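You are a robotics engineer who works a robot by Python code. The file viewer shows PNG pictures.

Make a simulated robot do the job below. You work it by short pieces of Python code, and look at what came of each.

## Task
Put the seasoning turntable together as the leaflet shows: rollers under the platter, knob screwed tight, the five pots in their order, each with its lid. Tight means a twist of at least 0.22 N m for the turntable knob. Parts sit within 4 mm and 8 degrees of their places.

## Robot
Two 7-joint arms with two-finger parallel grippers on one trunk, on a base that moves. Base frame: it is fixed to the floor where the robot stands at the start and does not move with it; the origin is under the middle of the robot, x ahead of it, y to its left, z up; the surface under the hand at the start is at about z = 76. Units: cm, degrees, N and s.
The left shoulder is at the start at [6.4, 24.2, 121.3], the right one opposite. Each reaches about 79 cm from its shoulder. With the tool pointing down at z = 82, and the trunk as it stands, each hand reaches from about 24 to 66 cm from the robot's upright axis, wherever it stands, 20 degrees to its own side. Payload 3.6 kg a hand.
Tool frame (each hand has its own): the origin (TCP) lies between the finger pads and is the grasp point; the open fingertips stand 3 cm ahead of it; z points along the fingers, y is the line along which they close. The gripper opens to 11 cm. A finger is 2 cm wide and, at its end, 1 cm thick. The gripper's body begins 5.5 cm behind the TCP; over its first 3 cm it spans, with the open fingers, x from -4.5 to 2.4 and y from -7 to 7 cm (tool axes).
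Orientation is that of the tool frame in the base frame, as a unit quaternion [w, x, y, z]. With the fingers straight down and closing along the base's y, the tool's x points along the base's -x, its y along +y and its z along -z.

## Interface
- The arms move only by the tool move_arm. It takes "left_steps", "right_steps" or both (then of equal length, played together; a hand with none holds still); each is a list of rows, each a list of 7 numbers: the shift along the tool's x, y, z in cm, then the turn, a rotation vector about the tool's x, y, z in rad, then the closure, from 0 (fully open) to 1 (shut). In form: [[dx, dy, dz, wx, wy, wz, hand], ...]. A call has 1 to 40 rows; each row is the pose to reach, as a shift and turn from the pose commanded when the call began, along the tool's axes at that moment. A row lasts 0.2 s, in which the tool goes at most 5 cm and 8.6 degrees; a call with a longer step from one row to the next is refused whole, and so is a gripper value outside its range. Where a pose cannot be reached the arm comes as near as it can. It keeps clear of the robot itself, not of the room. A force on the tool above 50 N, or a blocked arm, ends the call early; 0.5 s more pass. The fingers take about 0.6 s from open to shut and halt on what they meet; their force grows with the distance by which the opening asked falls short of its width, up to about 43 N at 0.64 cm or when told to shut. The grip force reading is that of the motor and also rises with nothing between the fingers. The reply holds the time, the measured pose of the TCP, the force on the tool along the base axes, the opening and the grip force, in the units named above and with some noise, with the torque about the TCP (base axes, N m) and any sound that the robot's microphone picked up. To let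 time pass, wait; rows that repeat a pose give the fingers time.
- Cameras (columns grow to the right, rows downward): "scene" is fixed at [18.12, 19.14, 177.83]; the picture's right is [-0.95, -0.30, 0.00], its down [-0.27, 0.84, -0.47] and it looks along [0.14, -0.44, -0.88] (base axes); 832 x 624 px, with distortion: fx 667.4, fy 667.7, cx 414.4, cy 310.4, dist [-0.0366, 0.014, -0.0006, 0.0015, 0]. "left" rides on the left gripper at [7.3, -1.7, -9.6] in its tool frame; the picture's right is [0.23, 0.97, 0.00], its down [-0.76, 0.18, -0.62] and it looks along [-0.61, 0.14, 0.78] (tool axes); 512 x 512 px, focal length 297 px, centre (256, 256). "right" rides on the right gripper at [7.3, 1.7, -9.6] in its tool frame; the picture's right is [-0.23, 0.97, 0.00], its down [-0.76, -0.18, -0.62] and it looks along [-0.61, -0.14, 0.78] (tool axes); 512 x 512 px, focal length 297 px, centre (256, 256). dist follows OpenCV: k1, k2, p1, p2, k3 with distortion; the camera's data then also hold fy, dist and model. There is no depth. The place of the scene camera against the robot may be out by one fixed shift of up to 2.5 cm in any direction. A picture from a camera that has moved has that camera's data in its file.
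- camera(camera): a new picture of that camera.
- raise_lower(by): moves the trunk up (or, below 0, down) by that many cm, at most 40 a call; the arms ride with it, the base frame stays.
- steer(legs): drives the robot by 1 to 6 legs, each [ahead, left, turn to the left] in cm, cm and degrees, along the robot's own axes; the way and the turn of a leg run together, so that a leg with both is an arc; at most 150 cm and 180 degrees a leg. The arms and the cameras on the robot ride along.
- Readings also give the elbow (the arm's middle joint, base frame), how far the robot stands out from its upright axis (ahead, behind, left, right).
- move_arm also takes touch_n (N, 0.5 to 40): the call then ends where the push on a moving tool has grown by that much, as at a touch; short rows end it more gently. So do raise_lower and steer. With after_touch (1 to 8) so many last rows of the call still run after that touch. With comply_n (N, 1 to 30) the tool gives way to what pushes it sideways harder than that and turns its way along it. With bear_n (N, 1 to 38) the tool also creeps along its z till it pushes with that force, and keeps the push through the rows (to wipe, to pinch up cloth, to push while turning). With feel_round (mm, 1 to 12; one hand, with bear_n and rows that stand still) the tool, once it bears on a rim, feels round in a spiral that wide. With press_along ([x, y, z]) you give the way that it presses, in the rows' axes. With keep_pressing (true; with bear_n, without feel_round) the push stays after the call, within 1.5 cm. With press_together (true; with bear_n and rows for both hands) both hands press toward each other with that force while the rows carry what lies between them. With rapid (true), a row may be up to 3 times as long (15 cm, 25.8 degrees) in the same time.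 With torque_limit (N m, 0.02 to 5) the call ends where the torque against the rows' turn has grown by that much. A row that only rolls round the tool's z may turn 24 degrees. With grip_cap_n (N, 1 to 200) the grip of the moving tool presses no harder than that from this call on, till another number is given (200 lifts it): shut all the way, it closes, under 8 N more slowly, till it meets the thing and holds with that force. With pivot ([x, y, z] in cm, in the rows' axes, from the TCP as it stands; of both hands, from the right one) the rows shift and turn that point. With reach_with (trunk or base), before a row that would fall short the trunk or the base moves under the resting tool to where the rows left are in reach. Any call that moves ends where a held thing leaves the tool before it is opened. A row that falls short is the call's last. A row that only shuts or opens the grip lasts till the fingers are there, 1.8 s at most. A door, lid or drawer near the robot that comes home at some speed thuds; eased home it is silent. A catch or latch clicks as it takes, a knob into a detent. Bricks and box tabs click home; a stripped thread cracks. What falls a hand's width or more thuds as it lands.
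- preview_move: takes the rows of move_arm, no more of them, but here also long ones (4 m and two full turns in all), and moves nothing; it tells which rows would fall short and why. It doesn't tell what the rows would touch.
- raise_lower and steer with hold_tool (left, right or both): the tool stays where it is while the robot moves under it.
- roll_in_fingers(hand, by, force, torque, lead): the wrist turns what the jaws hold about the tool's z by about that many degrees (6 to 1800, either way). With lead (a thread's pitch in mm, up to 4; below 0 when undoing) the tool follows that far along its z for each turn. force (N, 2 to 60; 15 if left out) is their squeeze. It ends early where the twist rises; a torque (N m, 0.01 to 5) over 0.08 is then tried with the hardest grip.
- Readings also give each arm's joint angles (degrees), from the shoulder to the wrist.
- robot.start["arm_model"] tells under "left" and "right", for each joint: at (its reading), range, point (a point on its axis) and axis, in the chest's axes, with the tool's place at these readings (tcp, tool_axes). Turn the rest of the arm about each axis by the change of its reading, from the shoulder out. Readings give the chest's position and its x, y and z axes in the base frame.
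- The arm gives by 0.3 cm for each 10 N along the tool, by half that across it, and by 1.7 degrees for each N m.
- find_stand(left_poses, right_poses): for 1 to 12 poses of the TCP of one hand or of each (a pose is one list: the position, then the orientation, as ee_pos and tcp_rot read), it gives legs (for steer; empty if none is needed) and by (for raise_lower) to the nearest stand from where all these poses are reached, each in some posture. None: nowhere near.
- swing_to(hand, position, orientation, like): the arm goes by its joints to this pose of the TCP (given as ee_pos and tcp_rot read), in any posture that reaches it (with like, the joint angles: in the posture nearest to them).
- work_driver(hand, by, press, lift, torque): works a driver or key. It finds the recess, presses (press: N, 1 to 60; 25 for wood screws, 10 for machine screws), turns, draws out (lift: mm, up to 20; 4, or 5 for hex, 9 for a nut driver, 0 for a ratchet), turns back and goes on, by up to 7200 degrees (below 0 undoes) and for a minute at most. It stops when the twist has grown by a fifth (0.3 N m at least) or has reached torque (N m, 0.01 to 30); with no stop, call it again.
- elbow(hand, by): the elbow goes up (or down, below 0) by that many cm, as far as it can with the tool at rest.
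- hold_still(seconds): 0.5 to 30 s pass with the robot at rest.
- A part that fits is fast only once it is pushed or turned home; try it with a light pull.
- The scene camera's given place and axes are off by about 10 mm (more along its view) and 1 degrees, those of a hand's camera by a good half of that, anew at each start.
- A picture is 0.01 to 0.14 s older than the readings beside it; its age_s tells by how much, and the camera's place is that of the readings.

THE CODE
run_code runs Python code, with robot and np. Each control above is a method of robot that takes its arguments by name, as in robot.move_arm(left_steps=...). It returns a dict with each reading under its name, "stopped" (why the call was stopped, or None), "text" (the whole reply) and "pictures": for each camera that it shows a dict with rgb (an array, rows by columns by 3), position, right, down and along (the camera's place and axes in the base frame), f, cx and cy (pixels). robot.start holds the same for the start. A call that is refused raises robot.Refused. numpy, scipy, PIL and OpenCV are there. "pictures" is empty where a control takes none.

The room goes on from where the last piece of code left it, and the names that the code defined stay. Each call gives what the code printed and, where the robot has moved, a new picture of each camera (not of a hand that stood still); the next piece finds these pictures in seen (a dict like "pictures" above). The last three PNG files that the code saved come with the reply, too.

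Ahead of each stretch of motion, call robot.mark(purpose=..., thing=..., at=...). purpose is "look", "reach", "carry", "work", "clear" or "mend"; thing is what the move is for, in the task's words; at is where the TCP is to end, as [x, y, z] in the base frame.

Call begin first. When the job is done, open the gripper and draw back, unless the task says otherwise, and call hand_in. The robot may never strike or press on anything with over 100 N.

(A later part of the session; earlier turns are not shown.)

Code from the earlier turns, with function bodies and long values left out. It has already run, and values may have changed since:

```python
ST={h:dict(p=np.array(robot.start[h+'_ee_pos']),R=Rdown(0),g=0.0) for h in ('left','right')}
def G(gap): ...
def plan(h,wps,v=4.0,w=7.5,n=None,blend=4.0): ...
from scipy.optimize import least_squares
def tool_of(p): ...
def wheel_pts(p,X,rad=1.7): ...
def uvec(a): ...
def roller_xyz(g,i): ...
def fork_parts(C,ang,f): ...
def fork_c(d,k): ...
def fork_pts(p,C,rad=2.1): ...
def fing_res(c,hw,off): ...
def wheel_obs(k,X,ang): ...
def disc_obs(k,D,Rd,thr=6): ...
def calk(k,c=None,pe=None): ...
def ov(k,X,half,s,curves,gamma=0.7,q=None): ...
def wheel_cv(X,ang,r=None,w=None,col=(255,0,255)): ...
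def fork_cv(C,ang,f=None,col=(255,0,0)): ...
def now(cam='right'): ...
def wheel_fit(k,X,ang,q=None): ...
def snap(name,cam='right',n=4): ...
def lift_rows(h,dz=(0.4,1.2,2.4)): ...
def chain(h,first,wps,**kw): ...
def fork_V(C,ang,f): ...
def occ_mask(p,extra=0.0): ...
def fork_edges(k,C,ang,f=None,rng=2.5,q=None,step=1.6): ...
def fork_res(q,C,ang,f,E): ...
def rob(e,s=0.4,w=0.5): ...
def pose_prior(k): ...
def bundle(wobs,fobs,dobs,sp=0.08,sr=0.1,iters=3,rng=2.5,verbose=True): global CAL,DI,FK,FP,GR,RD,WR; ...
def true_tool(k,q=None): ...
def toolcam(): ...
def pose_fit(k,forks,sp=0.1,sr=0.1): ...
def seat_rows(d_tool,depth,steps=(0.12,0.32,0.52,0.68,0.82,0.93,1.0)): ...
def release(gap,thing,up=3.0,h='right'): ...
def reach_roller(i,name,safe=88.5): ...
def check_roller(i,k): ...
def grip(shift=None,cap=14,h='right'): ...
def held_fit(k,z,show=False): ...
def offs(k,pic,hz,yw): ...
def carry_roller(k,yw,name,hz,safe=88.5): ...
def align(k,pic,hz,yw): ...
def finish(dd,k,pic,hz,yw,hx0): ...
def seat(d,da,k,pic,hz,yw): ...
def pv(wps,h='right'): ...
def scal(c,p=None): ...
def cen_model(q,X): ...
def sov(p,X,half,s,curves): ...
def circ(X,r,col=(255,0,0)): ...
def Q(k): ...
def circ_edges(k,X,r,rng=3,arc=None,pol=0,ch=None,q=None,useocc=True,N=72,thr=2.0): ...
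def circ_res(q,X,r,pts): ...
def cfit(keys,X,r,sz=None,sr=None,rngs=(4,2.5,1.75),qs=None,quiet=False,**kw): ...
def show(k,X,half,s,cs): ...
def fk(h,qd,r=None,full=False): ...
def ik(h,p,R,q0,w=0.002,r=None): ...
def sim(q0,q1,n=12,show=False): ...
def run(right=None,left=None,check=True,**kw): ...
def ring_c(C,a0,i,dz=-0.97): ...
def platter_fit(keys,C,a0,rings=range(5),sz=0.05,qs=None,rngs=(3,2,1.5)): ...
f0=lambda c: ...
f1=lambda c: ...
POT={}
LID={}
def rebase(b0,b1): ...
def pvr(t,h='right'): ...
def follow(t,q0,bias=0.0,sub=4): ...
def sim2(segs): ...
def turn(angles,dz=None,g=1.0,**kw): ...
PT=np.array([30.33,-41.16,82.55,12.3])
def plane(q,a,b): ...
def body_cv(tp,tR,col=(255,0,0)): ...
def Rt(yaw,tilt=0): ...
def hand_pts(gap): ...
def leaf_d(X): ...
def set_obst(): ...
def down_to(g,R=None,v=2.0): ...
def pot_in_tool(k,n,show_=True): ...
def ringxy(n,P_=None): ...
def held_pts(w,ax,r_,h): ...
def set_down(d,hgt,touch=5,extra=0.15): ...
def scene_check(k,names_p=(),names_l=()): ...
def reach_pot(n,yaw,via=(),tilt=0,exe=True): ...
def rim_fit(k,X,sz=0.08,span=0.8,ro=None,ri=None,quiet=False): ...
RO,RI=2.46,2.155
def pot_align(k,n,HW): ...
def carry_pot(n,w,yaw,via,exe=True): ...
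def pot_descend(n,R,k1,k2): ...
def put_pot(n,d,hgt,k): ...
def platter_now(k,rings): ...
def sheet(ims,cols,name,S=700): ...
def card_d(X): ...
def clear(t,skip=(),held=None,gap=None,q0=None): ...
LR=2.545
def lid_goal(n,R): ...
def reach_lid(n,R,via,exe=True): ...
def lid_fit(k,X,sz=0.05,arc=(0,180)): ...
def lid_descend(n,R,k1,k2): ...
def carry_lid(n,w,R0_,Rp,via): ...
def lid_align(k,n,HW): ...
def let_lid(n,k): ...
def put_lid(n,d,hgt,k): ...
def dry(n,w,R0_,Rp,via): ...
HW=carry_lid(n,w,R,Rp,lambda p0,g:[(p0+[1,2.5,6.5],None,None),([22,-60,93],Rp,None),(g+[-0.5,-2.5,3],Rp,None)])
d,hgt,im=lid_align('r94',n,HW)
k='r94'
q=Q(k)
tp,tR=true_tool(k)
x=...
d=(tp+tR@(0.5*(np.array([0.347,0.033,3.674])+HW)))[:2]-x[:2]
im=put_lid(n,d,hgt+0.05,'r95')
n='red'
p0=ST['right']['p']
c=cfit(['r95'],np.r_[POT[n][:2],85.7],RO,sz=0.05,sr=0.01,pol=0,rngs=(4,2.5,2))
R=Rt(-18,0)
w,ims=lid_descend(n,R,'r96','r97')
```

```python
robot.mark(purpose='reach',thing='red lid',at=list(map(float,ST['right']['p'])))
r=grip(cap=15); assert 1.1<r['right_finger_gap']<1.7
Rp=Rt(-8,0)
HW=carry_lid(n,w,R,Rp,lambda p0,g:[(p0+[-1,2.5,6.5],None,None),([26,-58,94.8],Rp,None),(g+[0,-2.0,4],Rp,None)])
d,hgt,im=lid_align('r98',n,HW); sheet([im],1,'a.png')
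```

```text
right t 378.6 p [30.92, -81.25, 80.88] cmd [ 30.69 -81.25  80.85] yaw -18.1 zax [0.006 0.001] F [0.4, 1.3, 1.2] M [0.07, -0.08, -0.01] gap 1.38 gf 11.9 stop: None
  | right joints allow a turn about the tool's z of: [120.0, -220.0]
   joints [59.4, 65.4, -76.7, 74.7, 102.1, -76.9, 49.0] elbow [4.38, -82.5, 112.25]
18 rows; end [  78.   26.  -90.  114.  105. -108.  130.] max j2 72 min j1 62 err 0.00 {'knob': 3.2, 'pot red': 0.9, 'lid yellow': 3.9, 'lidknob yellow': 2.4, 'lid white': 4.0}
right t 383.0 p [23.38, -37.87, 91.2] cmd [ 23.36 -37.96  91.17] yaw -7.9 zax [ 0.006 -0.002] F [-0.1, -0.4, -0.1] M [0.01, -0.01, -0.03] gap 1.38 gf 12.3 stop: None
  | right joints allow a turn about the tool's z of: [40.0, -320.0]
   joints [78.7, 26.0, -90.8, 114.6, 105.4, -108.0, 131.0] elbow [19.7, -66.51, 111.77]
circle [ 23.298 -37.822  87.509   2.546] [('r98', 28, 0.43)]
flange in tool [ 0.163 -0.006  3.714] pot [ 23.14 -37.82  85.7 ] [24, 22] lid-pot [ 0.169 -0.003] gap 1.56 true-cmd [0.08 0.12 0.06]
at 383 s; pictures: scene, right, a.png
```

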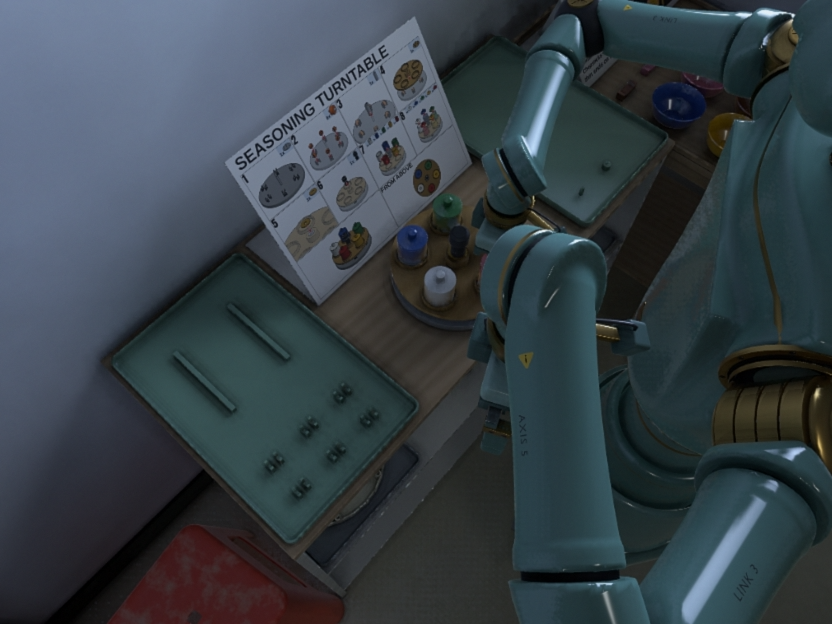

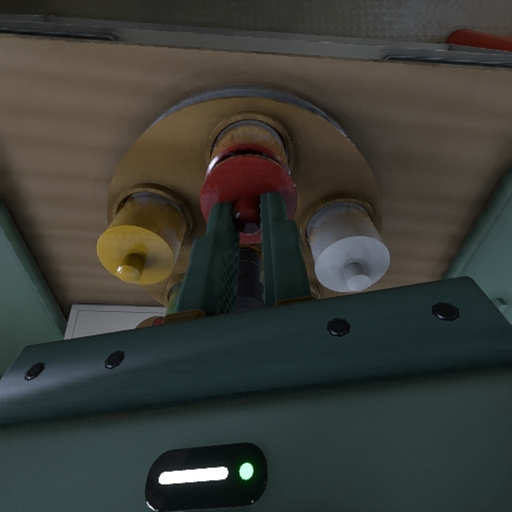

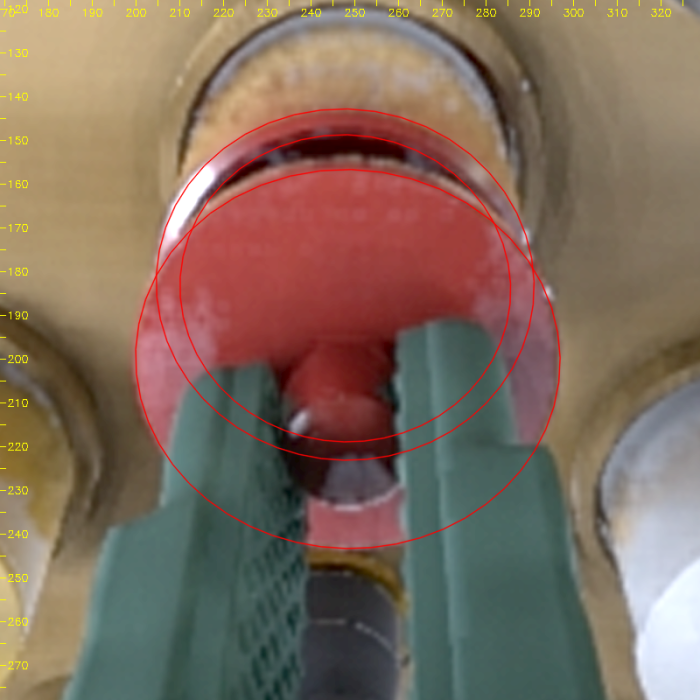

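```python
im=put_lid(n,0.85*d,hgt,'r99'); sheet([im],1,'a.png')
```

```text
right t 385.4 p [23.3, -37.89, 89.5] cmd [ 23.24 -37.96  89.5 ] yaw -8.0 zax [ 0.008 -0.001] F [-0.5, 0.4, 1.7] M [0.02, 0.02, 0.0] gap 1.38 gf 12.5 stop: stopped in row 8 (right hand): the force on the tool changed by as much as was asked; the commanded pose now lies on the row's line, as far along as the tool got
  | right joints allow a turn about the tool's z of: [40.0, -310.0] / stopped in row 8 (right hand): the force on the tool changed by as much as was asked; the commanded pose now lies on the row's line, as far along as the tool got
   joints [76.3, 26.1, -91.5, 113.6, 102.0, -106.5, 129.7] elbow [19.18, -66.46, 110.85]
sank 1.67 of 1.56
right t 387.0 p [23.34, -37.94, 92.76] cmd [ 23.24 -37.96  93.  ] yaw -8.0 zax [ 0.008 -0.001] F [-0.6, -0.3, -0.4] M [0.01, -0.03, 0.0] gap 3.17 gf 0.1 stop: None
  | right joints allow a turn about the tool's z of: [40.0, -320.0]
   joints [81.3, 26.3, -91.0, 116.0, 108.0, -108.2, 132.2] elbow [20.13, -66.71, 113.26]
circle [ 23.129 -37.974  85.72    2.545] [('r99', 64, 0.26)]
lid-ring [-0.1  -0.03] z 85.72
at 387 s; pictures: scene, right, a.png
```

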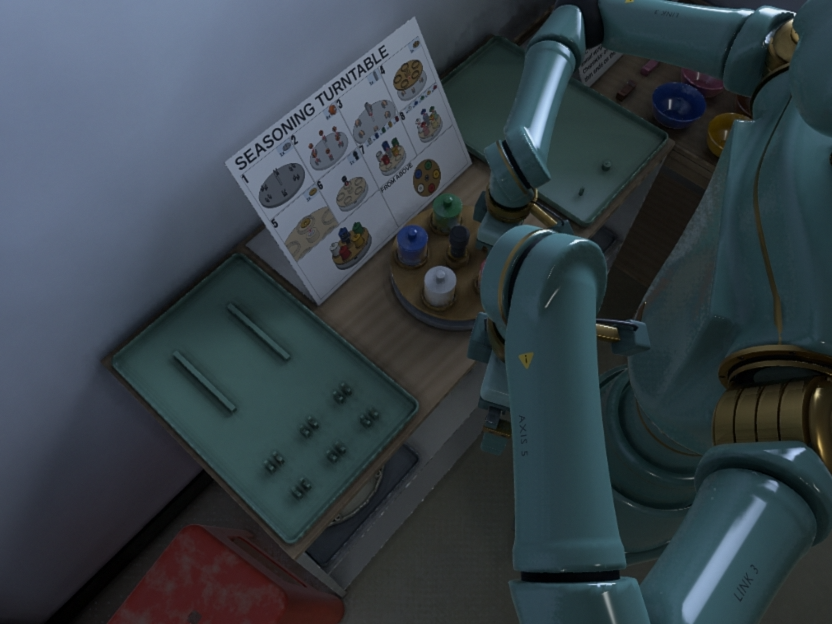

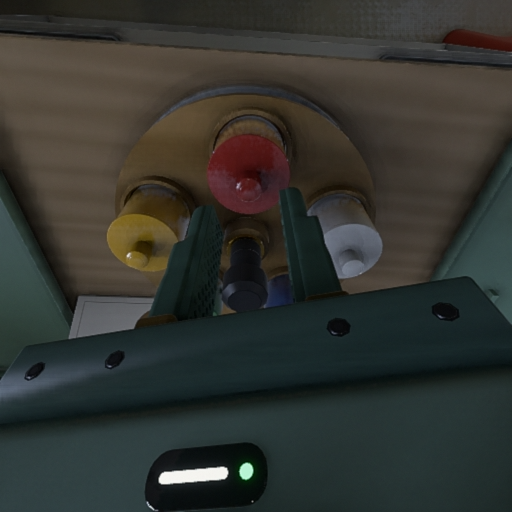

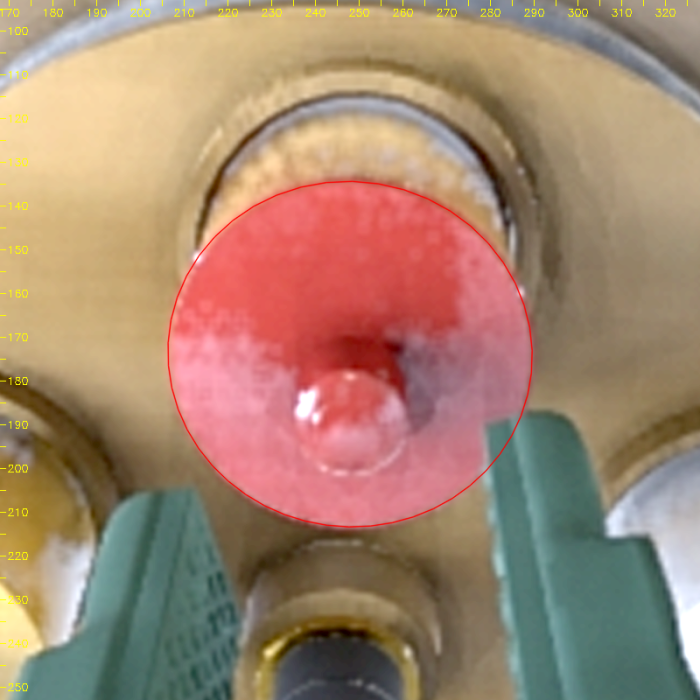

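```python
p0=ST['right']['p']; e=np.array([26.5,-43.0,105.0])
t=plan('right',[(p0+[0,0,4],None,G(5.5)),(e,None,0.0)],blend=3)
o,w_=clear(t); assert w_>1.0
robot.mark(purpose='clear',thing='seasoning turntable',at=list(map(float,e))); run(t)
snap('r100',n=6); Q('r100'); cs=[]
for m in ('white','blue','green','yellow','red'):
    try:
        c=cfit(['r100'],np.r_[LID[m][:2],85.8],LR,sz=0.3,sr=0.005,pol=0,rngs=(4,2.5,2)); cs.append(c); print(m,(c[:2]-ringxy(m)).round(2),c[2].round(2))
    except Exception as ex: print(m,ex)
sheet([show('r100',np.r_[PT[:2],85,0],130,4,[]),show('r100',np.r_[PT[:2],85,0],130,4,cs)],2,'a.png')
```

```text
5 rows; end [  98.   35.  -85.  116.  131. -116.  128.] max j2 35 min j1 84 err 0.00 {}
right t 388.4 p [26.37, -43.09, 104.93] cmd [ 26.5 -43.  105. ] yaw -7.9 zax [0.004 0.002] F [0.3, -0.5, 0.1] M [-0.04, 0.01, -0.01] gap 10.99 gf 0.0 stop: None
  | right joints allow a turn about the tool's z of: [90.0, -330.0]
   joints [98.0, 35.2, -85.8, 116.7, 130.5, -114.7, 127.1] elbow [19.3, -71.19, 121.7]
circle [ 31.126 -33.376  85.882   2.545] [('r100', 72, 0.08)]
white [-0.07  0.03] 85.88
circle [ 37.869 -39.728  85.794   2.545] [('r100', 68, 0.17)]
blue [-0.1  -0.14] 85.79
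circle [ 34.11  -47.813  85.743   2.545] [('r100', 71, 0.15)]
green [-0.08  0.13] 85.74
circle [ 25.068 -46.822  85.767   2.545] [('r100', 71, 0.1)]
yellow [-0.01  0.1 ] 85.77
circle [ 22.978 -37.937  85.829   2.545] [('r100', 70, 0.28)]
red [-0.25  0.  ] 85.83
at 388 s; pictures: scene, right, a.png
```

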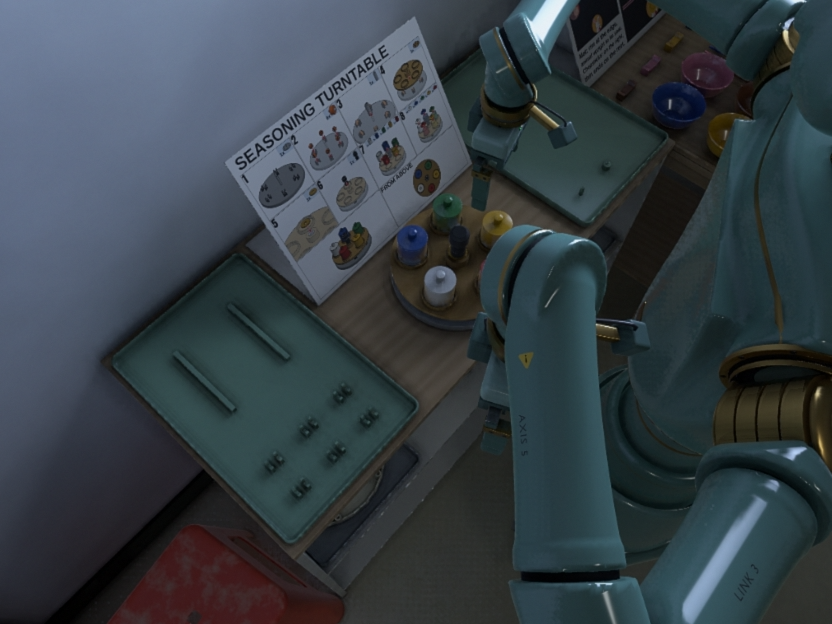

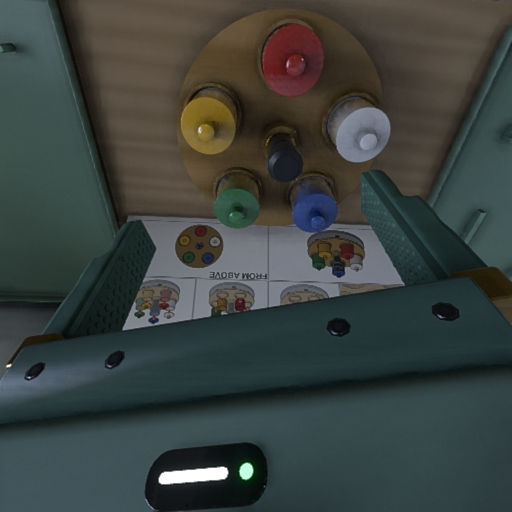

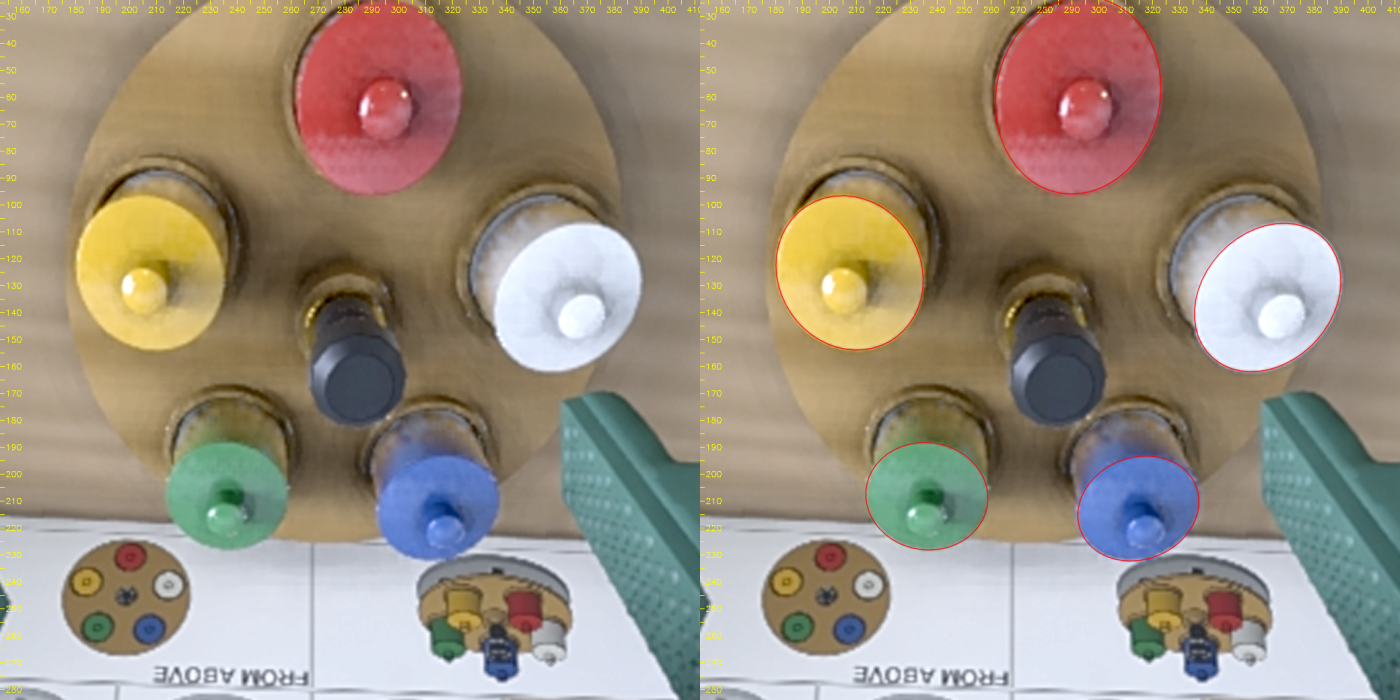

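Request:
hand_in()

```text
Handed in.
```

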